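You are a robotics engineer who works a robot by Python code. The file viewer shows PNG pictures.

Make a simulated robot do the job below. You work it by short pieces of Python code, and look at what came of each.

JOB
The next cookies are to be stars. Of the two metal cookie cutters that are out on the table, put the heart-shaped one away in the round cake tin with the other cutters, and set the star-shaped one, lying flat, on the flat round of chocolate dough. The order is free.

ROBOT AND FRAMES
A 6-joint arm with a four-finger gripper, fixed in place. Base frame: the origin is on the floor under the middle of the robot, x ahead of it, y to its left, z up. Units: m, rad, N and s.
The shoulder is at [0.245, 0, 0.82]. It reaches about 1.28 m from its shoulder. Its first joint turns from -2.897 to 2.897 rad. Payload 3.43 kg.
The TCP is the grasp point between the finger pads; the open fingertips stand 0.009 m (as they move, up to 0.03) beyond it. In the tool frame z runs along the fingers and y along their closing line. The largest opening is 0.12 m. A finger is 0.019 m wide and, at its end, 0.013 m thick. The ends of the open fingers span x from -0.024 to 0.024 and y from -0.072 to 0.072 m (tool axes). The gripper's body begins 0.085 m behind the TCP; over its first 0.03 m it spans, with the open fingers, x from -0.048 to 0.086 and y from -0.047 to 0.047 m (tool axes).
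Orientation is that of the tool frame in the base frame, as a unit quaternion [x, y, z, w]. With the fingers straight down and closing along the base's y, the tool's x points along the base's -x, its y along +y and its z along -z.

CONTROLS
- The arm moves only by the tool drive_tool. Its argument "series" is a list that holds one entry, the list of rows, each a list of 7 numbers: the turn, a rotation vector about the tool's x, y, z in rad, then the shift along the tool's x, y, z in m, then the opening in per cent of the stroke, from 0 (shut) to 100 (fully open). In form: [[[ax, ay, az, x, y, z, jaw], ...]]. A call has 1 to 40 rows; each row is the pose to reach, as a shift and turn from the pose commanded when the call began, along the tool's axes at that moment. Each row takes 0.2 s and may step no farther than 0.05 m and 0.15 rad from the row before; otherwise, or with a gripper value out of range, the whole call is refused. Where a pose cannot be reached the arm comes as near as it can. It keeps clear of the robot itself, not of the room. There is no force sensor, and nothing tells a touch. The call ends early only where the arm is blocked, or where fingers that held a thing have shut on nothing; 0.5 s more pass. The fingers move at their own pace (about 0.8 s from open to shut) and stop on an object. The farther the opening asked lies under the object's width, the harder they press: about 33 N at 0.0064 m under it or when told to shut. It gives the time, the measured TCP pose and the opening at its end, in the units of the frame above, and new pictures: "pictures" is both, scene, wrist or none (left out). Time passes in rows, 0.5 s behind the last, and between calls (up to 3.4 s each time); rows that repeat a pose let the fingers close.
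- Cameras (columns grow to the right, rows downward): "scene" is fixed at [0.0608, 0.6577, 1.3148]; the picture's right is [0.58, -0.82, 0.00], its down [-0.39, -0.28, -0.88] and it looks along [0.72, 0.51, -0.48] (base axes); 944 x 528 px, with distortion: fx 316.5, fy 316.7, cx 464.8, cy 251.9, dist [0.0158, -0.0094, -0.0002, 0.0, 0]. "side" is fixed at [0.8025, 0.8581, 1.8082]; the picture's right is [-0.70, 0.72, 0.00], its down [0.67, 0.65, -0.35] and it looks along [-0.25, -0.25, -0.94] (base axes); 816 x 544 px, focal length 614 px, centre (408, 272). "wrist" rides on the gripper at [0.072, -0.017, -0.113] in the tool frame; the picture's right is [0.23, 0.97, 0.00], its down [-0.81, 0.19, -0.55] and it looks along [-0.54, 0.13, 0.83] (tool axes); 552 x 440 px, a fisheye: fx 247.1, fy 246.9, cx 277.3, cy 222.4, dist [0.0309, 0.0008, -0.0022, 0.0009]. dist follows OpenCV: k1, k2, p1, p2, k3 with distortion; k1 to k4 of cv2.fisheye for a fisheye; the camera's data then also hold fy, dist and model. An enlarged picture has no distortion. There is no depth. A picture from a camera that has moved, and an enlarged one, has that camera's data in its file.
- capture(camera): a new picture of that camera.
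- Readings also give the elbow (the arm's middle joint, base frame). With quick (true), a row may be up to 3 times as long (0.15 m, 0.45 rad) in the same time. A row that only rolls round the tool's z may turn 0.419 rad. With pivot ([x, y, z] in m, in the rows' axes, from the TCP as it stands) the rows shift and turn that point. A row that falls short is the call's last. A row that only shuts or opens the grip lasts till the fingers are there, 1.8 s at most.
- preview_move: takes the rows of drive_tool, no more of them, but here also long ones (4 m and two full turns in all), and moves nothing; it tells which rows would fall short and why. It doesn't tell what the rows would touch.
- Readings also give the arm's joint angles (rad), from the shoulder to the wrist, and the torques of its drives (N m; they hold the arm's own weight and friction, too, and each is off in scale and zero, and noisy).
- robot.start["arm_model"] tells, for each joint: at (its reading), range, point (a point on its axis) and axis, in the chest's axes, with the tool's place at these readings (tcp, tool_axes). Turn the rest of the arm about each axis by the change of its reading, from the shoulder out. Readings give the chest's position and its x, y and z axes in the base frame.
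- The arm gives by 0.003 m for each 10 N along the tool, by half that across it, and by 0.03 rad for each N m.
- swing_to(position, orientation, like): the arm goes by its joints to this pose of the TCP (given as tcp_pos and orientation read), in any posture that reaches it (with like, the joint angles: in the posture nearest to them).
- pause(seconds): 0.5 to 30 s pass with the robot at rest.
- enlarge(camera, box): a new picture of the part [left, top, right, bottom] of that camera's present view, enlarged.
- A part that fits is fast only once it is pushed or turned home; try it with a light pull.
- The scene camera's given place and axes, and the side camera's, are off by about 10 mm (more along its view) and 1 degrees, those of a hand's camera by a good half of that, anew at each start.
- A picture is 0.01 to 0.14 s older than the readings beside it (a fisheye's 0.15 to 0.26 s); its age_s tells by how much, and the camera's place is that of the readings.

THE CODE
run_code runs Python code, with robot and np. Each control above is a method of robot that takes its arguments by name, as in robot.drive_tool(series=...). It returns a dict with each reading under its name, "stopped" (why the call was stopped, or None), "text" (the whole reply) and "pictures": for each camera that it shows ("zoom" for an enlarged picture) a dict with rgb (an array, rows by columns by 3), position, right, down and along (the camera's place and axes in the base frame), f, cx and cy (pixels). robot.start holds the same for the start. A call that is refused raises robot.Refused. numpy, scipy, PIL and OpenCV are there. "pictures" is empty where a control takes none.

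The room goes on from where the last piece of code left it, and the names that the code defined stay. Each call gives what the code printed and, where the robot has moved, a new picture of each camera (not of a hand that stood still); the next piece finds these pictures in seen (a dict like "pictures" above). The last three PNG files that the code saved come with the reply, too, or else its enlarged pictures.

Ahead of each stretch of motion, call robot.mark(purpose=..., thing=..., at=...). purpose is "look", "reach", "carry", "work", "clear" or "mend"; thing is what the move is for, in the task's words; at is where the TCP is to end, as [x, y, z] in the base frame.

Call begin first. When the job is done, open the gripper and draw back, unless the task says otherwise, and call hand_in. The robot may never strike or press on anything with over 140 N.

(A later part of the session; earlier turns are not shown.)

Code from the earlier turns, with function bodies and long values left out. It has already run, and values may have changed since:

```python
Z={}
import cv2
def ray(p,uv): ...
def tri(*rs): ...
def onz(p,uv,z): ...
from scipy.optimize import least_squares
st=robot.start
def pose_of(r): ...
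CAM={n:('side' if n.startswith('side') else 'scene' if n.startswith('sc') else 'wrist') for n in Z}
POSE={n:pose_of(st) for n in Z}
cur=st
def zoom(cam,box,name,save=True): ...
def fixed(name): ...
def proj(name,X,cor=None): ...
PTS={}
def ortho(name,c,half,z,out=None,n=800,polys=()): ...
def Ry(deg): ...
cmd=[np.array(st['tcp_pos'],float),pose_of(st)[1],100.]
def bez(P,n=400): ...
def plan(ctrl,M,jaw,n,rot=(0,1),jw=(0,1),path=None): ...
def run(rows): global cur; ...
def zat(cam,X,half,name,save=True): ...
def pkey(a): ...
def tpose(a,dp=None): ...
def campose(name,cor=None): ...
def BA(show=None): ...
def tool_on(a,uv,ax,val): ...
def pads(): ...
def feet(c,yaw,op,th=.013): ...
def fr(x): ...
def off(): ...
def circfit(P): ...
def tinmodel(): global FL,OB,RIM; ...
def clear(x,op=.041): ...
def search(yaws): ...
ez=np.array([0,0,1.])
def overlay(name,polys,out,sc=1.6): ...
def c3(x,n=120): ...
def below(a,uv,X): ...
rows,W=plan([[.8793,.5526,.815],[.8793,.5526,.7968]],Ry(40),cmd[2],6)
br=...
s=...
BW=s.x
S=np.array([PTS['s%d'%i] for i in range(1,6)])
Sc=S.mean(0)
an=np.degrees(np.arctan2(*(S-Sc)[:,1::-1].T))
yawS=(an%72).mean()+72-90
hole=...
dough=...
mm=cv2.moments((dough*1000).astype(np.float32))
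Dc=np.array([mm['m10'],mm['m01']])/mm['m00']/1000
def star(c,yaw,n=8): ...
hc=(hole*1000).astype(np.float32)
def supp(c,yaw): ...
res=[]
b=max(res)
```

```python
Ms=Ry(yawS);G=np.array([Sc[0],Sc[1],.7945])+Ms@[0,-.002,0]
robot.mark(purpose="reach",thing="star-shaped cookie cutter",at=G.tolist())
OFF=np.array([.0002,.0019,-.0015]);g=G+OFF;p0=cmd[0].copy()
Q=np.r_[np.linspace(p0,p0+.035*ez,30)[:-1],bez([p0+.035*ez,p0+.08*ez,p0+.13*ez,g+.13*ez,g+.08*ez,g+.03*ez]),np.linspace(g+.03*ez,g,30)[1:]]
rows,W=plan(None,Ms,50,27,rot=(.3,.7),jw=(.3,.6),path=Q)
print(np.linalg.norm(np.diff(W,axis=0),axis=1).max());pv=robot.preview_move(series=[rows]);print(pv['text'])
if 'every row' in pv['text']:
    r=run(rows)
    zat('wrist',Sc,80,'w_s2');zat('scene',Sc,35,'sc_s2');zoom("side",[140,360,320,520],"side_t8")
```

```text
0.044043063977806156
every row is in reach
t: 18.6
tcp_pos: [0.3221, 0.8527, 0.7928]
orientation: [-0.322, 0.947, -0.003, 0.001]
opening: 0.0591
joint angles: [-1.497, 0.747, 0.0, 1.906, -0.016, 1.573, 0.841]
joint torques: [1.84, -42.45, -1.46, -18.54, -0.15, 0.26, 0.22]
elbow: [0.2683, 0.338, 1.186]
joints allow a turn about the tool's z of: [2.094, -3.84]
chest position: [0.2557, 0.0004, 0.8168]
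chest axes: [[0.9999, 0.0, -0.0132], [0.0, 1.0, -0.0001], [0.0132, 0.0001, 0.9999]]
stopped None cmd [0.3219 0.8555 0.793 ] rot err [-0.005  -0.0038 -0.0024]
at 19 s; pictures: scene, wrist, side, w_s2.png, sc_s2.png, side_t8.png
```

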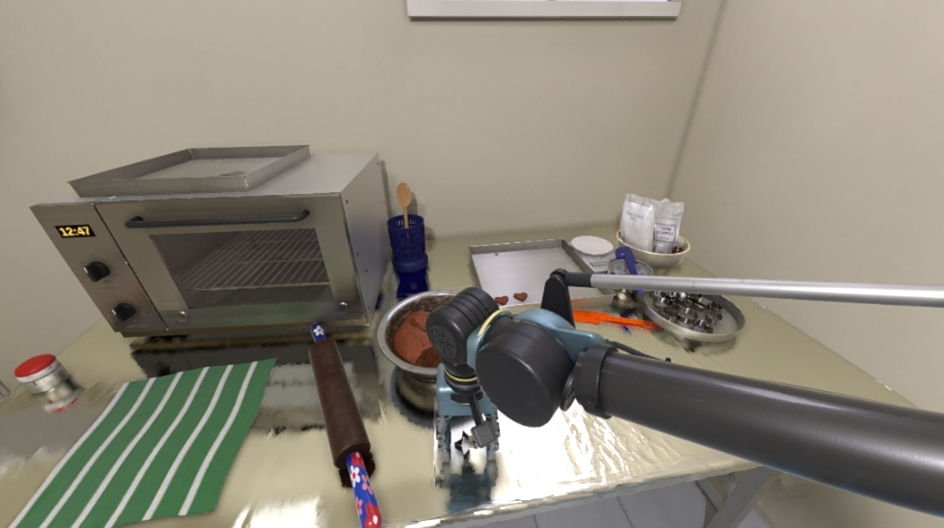

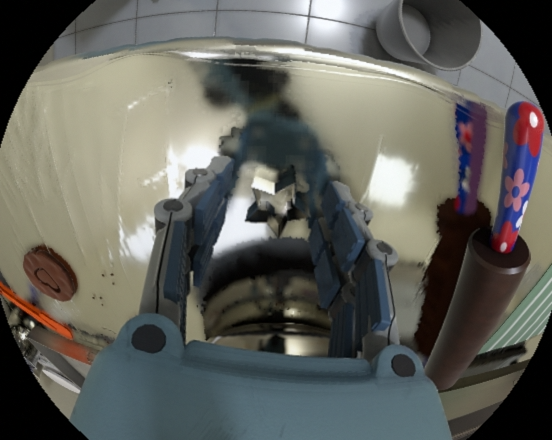

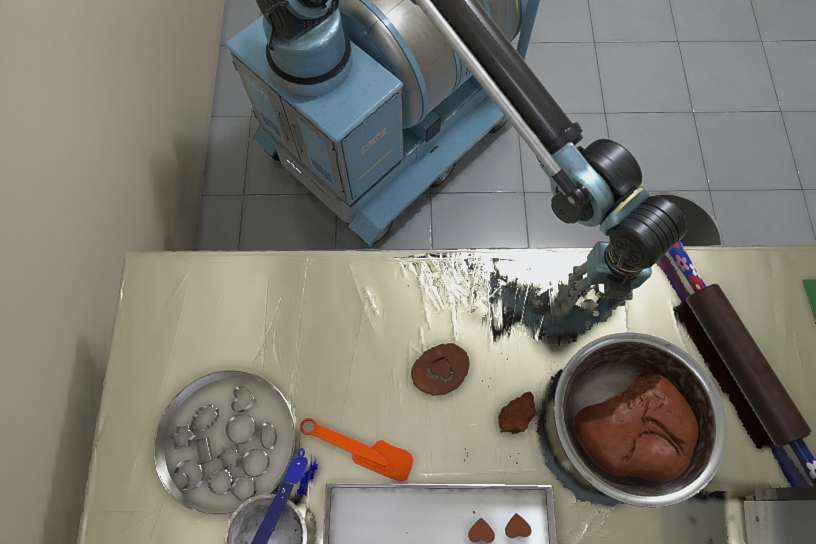

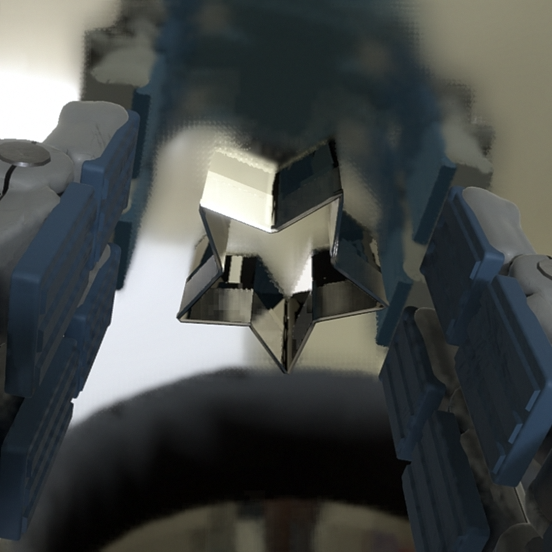

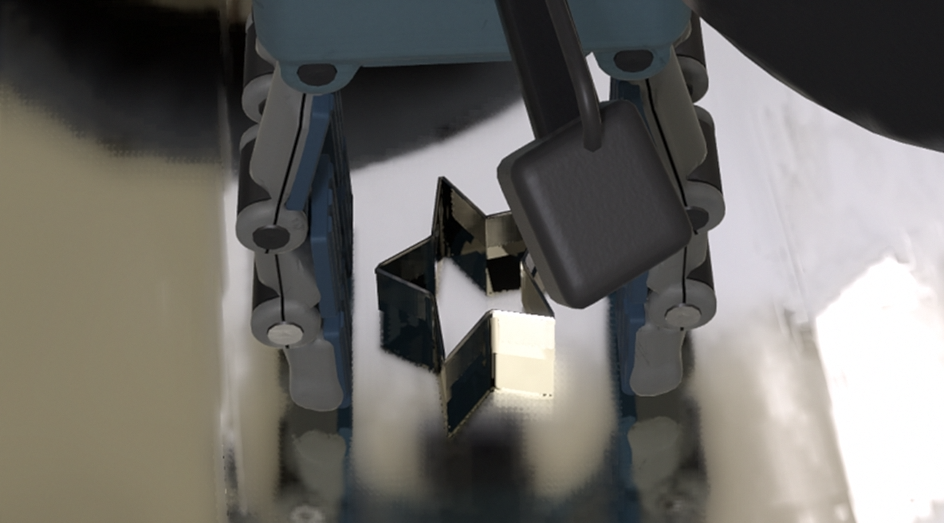

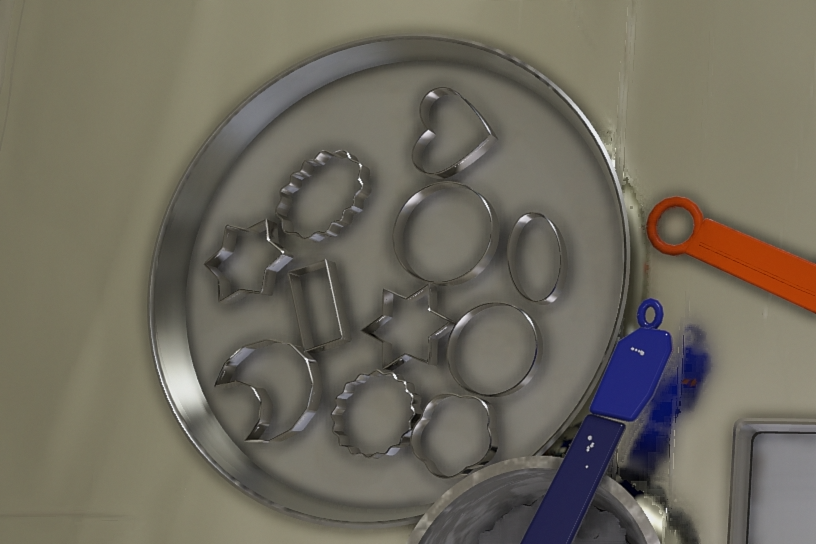

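```python
h=cur['tcp_pos'][2]-.7769
T=np.array([tool_on('w_s2',u,2,h) for u in [(343,192),(388,307),(286,374),(177,320),(200,205)]]);print(T,T.mean(0))
if abs(T[1,0])<.0025:
    r=run([[0,0,0,0,0,0,21]])
    zat('wrist',Sc,80,'w_s3');zat('scene',Sc,35,'sc_s3')
```

```text
[[ 0.0208  0.0102  0.0159]
 [-0.0004  0.0254  0.0159]
 [-0.0209  0.01    0.0159]
 [-0.0131 -0.014   0.0159]
 [ 0.0123 -0.0141  0.0159]] [-0.0003  0.0035  0.0159]
t: 19.6
tcp_pos: [0.3216, 0.8521, 0.7933]
orientation: [-0.322, 0.947, -0.003, 0.0]
opening: 0.0317
joint angles: [-1.497, 0.747, 0.0, 1.904, -0.014, 1.573, 0.841]
joint torques: [1.96, -41.7, -1.14, -17.65, -0.11, 0.2, 0.29]
elbow: [0.2683, 0.338, 1.186]
joints allow a turn about the tool's z of: [2.094, -3.84]
chest position: [0.2557, 0.0004, 0.8168]
chest axes: [[0.9999, 0.0, -0.0132], [0.0, 1.0, -0.0001], [0.0132, 0.0001, 0.9999]]
stopped None cmd [0.3219 0.8555 0.793 ] rot err [-0.0057 -0.0019 -0.0024]
at 20 s; pictures: scene, wrist, side, w_s3.png, sc_s3.png
```

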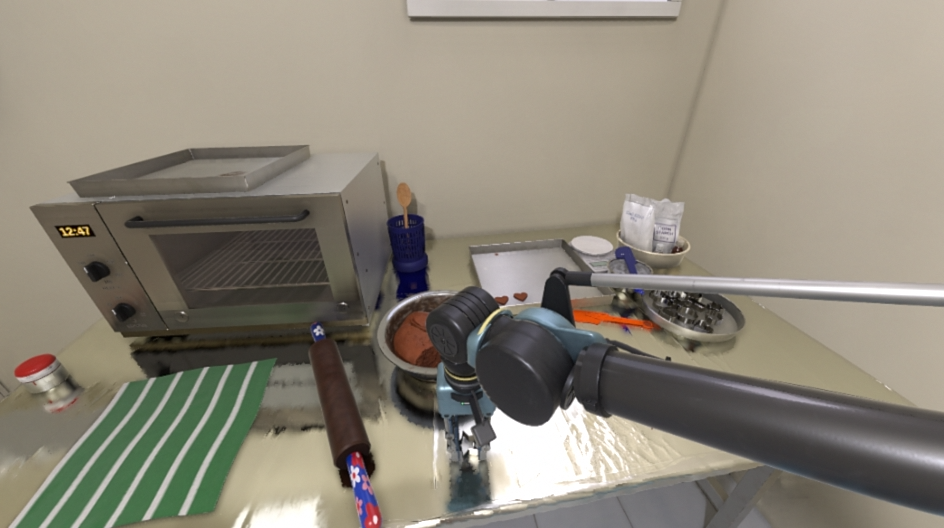

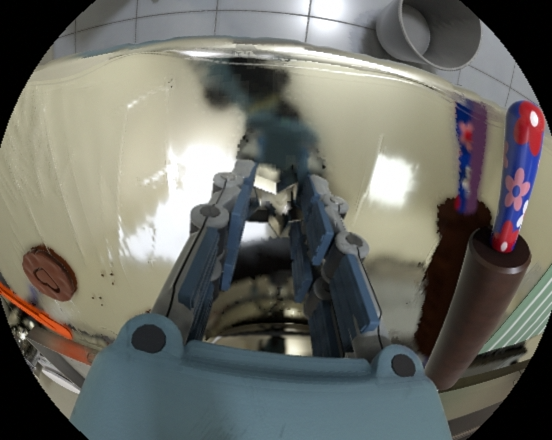

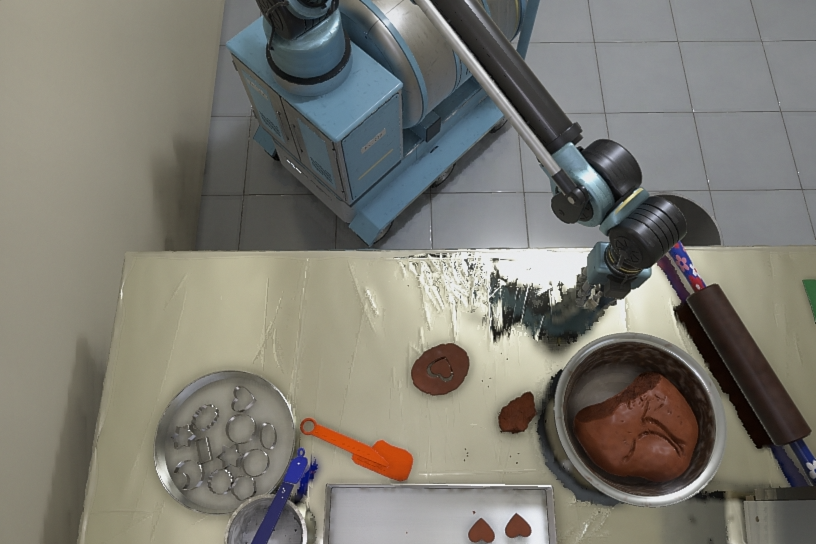

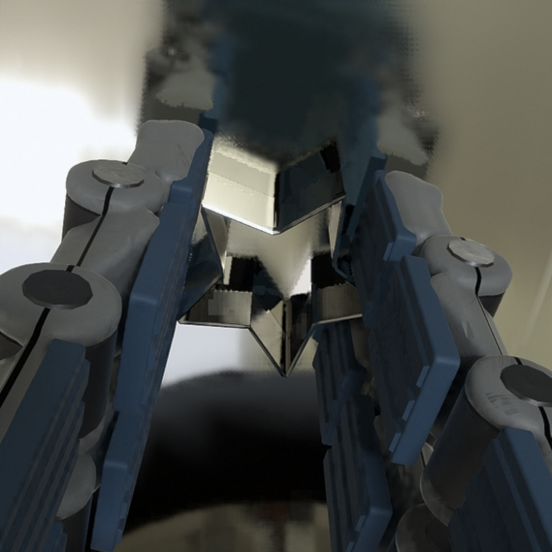

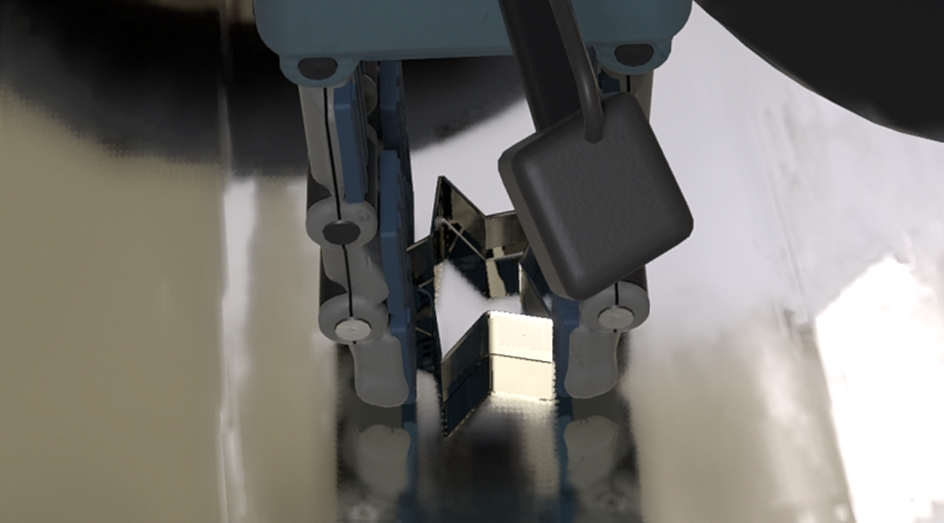

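```python
Md=Ry(9);G=np.array([Dc[0],Dc[1],.8016])-Md@[-.0003,.0036,0]
robot.mark(purpose="carry",thing="star-shaped cookie cutter",at=G.tolist())
g=G+[.0002,.0024,-.0004];p0=cmd[0].copy()
Q=np.r_[bez([p0,p0+.05*ez,p0+.09*ez,g+.09*ez,g+.05*ez,g+.015*ez]),np.linspace(g+.015*ez,g,30)[1:]]
rows,W=plan(None,Md,cmd[2],18,rot=(.15,.75),path=Q)
print(np.linalg.norm(np.diff(W,axis=0),axis=1).max());pv=robot.preview_move(series=[rows]);print(pv['text'])
if 'every row' in pv['text']:
    r=run(rows)
    X=[*Dc,.778];zat('wrist',X,80,'w_s4');zat('scene',X,28,'sc_s4');zat('side',X,40,'side_s4')
```

```text
0.03330375828524299
every row is in reach
t: 23.5
tcp_pos: [0.6086, 0.7477, 0.8016]
orientation: [-0.077, 0.997, -0.002, 0.0]
opening: 0.0317
joint angles: [-1.134, 0.677, 0.0, 1.93, -0.014, 1.571, 0.979]
joint torques: [0.92, -39.69, -2.52, -18.76, -0.22, 0.27, 0.2]
elbow: [0.3766, 0.2825, 1.2066]
joints allow a turn about the tool's z of: [1.92, -3.84]
chest position: [0.2558, 0.0004, 0.8167]
chest axes: [[0.9999, 0.0, -0.0133], [0.0, 1.0, -0.0001], [0.0133, 0.0001, 0.9999]]
stopped None cmd [0.6089 0.7502 0.8012] rot err [-0.004  -0.0003 -0.0029]
at 24 s; pictures: scene, wrist, side, w_s4.png, sc_s4.png, side_s4.png
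```

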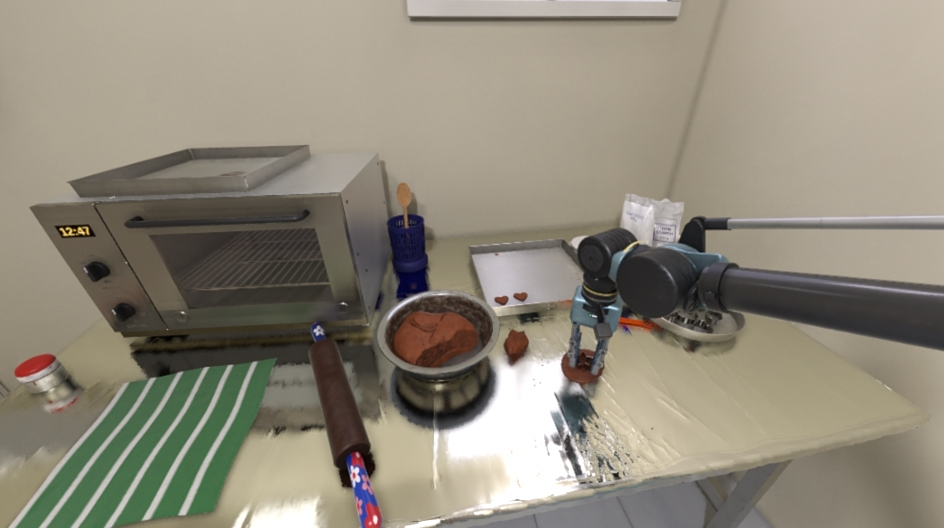

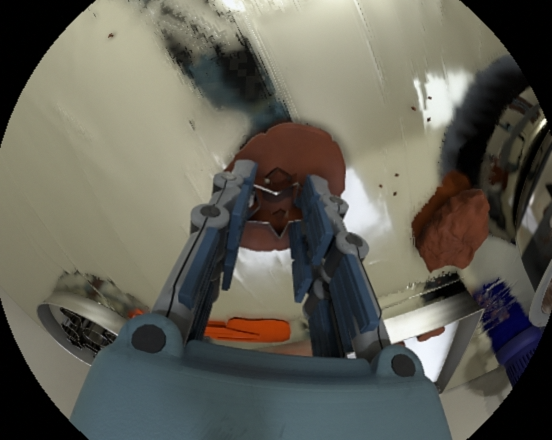

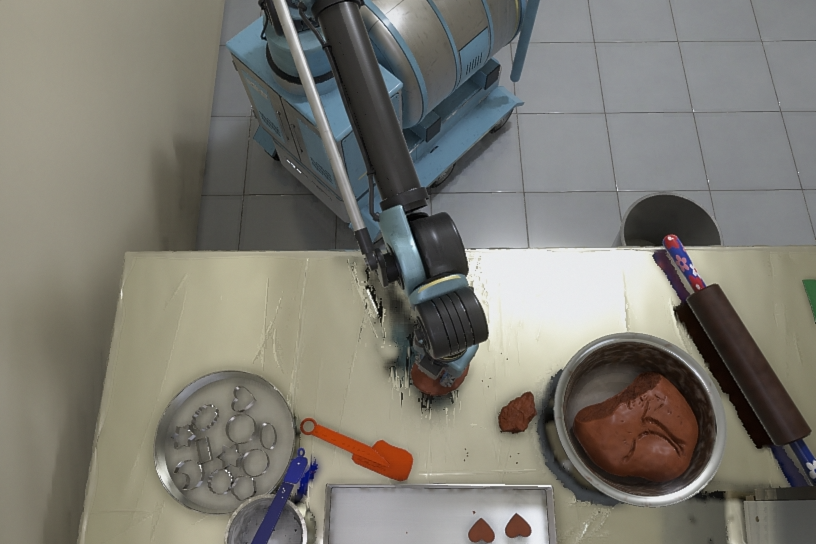

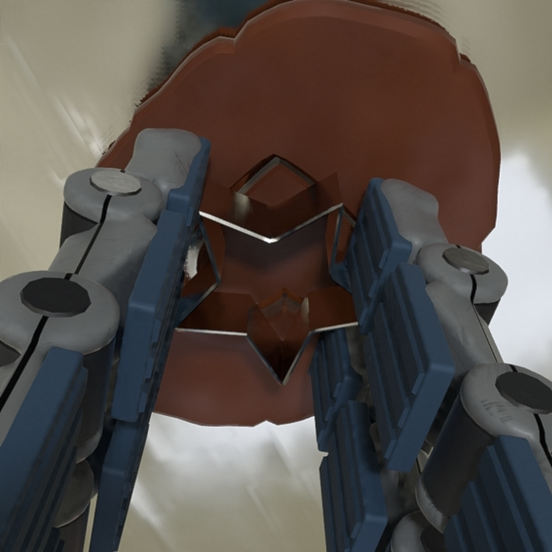

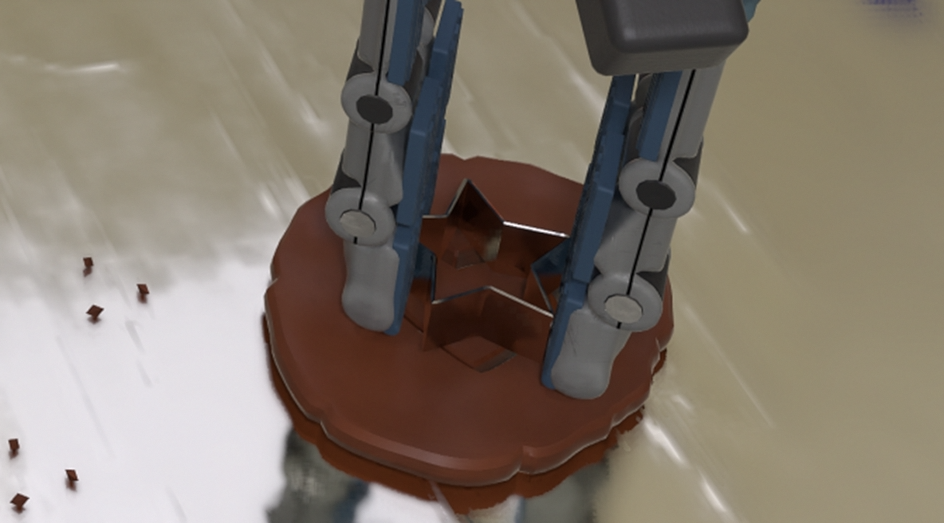

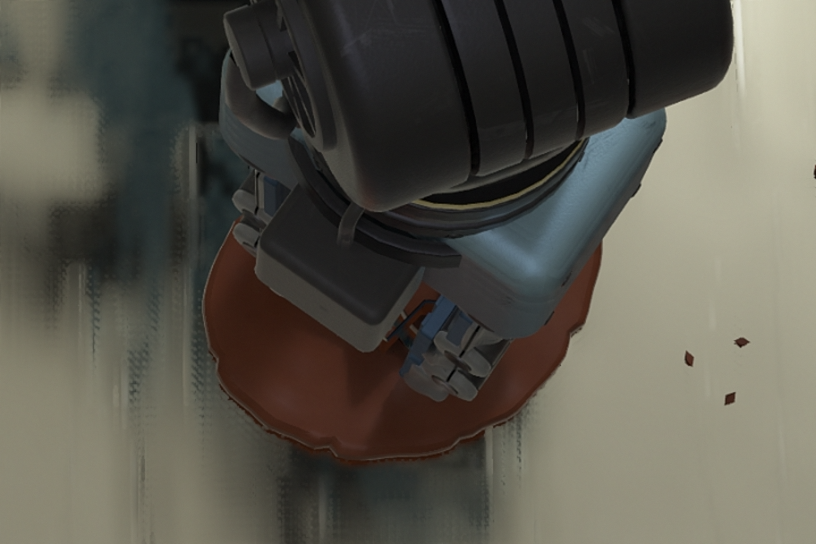

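```python
p0=cmd[0].copy();g=p0+[-.06,-.12,.17]
robot.mark(purpose="clear",thing="star-shaped cookie cutter",at=g.tolist())
cmd[2]=48
Q=np.r_[np.linspace(p0,p0+.025*ez,30)[:-1],bez([p0+.025*ez,p0+.11*ez,g])]
rows,W=plan(None,Md,100,10,jw=(.25,.8),path=Q)
rows=[[0,0,0,0,0,0,48]]+rows
r=run(rows)
zoom("side",[405,338,475,400],"side_e");zoom("scene",[556,338,610,390],"sc_e");zat('wrist',[*Dc,.778],45,'w_e');
```

```text
t: 26.6
tcp_pos: [0.5486, 0.6277, 0.9727]
orientation: [-0.078, 0.997, 0.002, 0.001]
opening: 0.1198
joint angles: [-1.141, 0.314, 0.0, 1.731, -0.012, 1.564, 0.986]
joint torques: [0.89, -29.67, -1.6, -19.45, -0.05, 0.32, 0.3]
elbow: [0.3082, 0.1391, 1.2907]
joints allow a turn about the tool's z of: [1.92, -3.84]
chest position: [0.2558, 0.0004, 0.8167]
chest axes: [[0.9999, 0.0, -0.0133], [0.0, 1.0, -0.0001], [0.0133, 0.0001, 0.9999]]
stopped None cmd [0.5489 0.6302 0.9712] rot err [ 0.0041 -0.0017 -0.0009]
at 27 s; pictures: scene, wrist, side, side_e.png, sc_e.png, w_e.png
```

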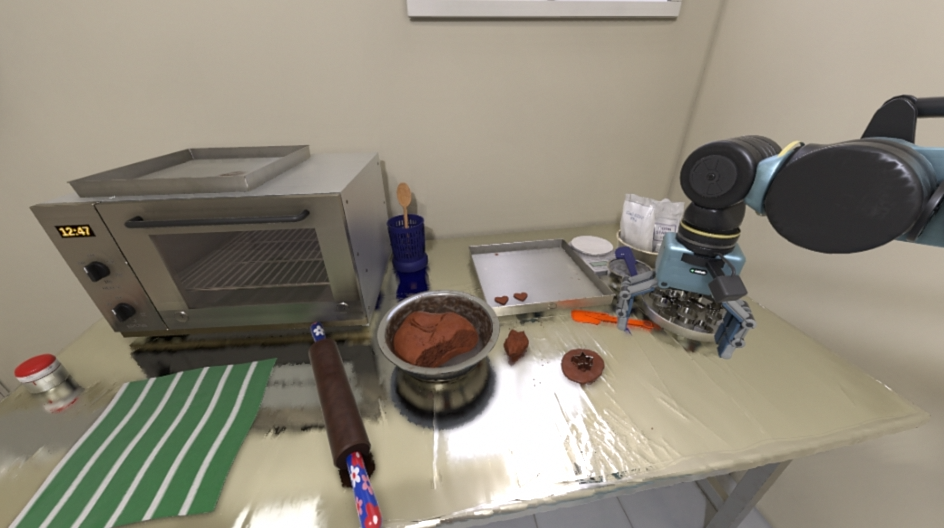

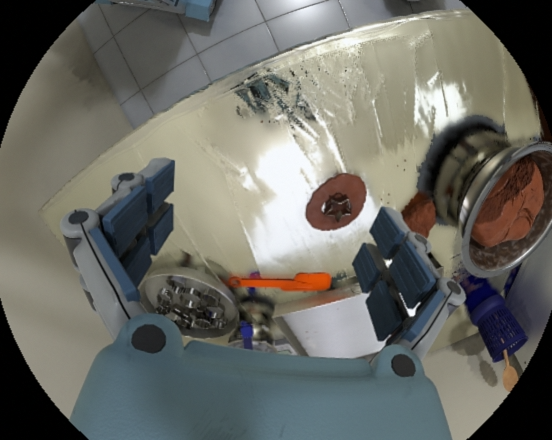

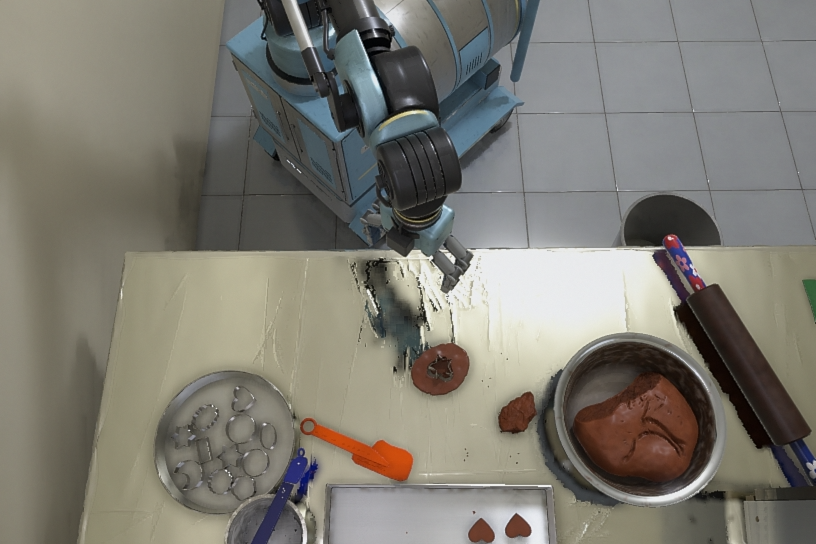

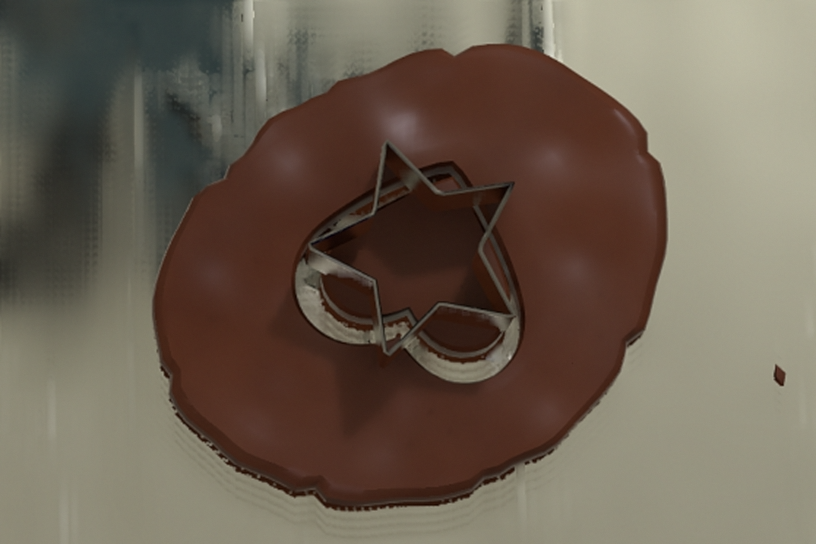

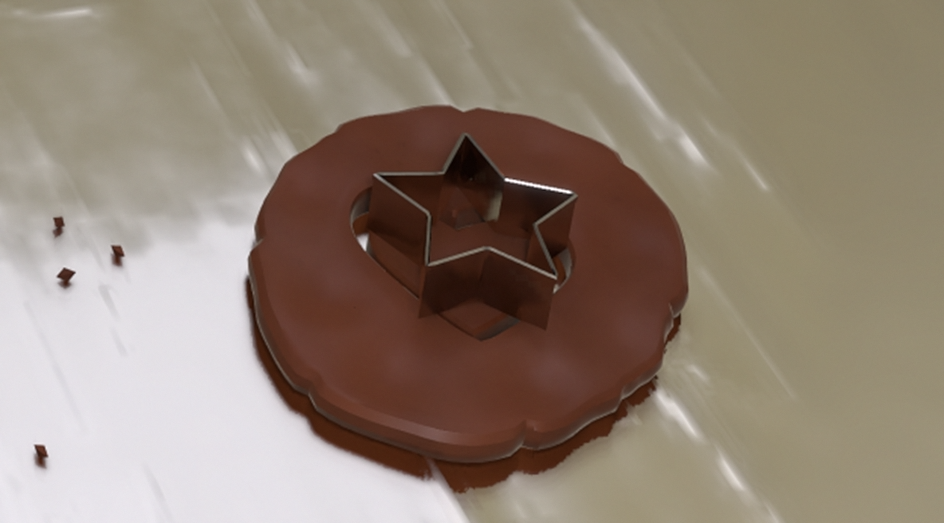

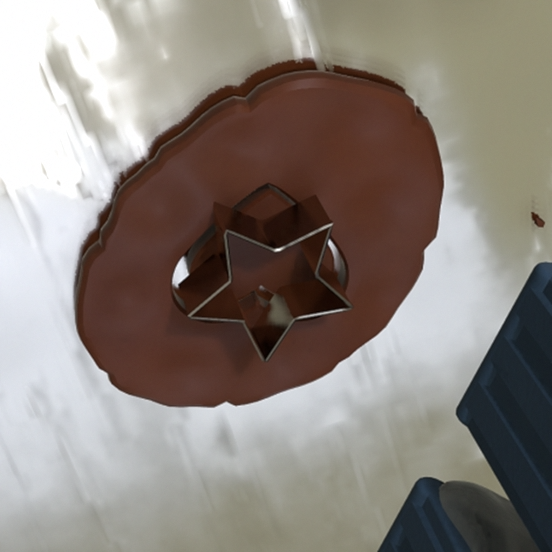

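```python
E=np.array([tri(ray(fixed('side_e'),a),ray(fixed('sc_e'),b))[0] for a,b in [((387,142),(557,278)),((514,183),(426,265)),((514,317),(373,174)),((387,354),(465,133)),((308,245),(577,194))]])
n=np.linalg.svd(E-E.mean(0))[2][2];print(E,E.mean(0),Dc,'tilt',np.degrees(np.arccos(abs(n[2]))))
zoom("side",[140,360,320,520],"side_t9");zoom('wrist',[135,255,245,345],'w_t9');
```

```text
[[0.5969 0.7317 0.785 ]
 [0.5854 0.755  0.7845]
 [0.6044 0.7727 0.7839]
 [0.6268 0.7601 0.7845]
 [0.6222 0.7349 0.7852]] [0.6071 0.7509 0.7846] [0.6084 0.7514] tilt 1.6869396878940217
at 27 s; pictures: side_t9.png, w_t9.png
```

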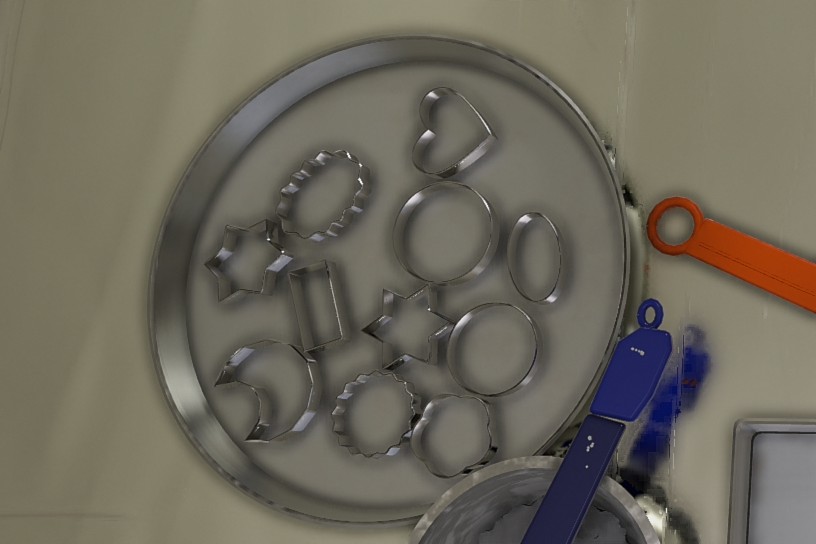

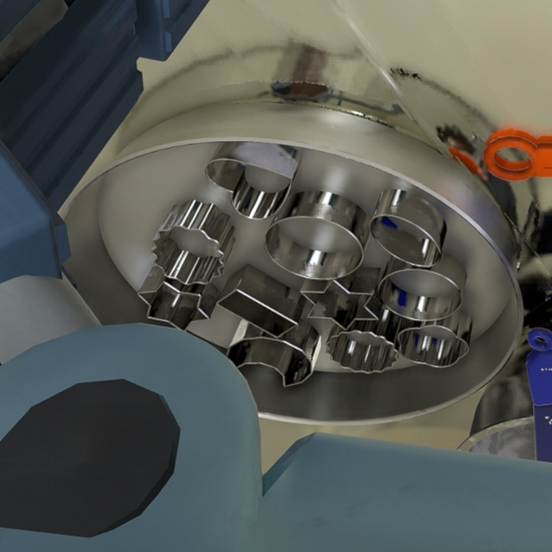

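Request:
hand_in()

```text
Handed in.
```

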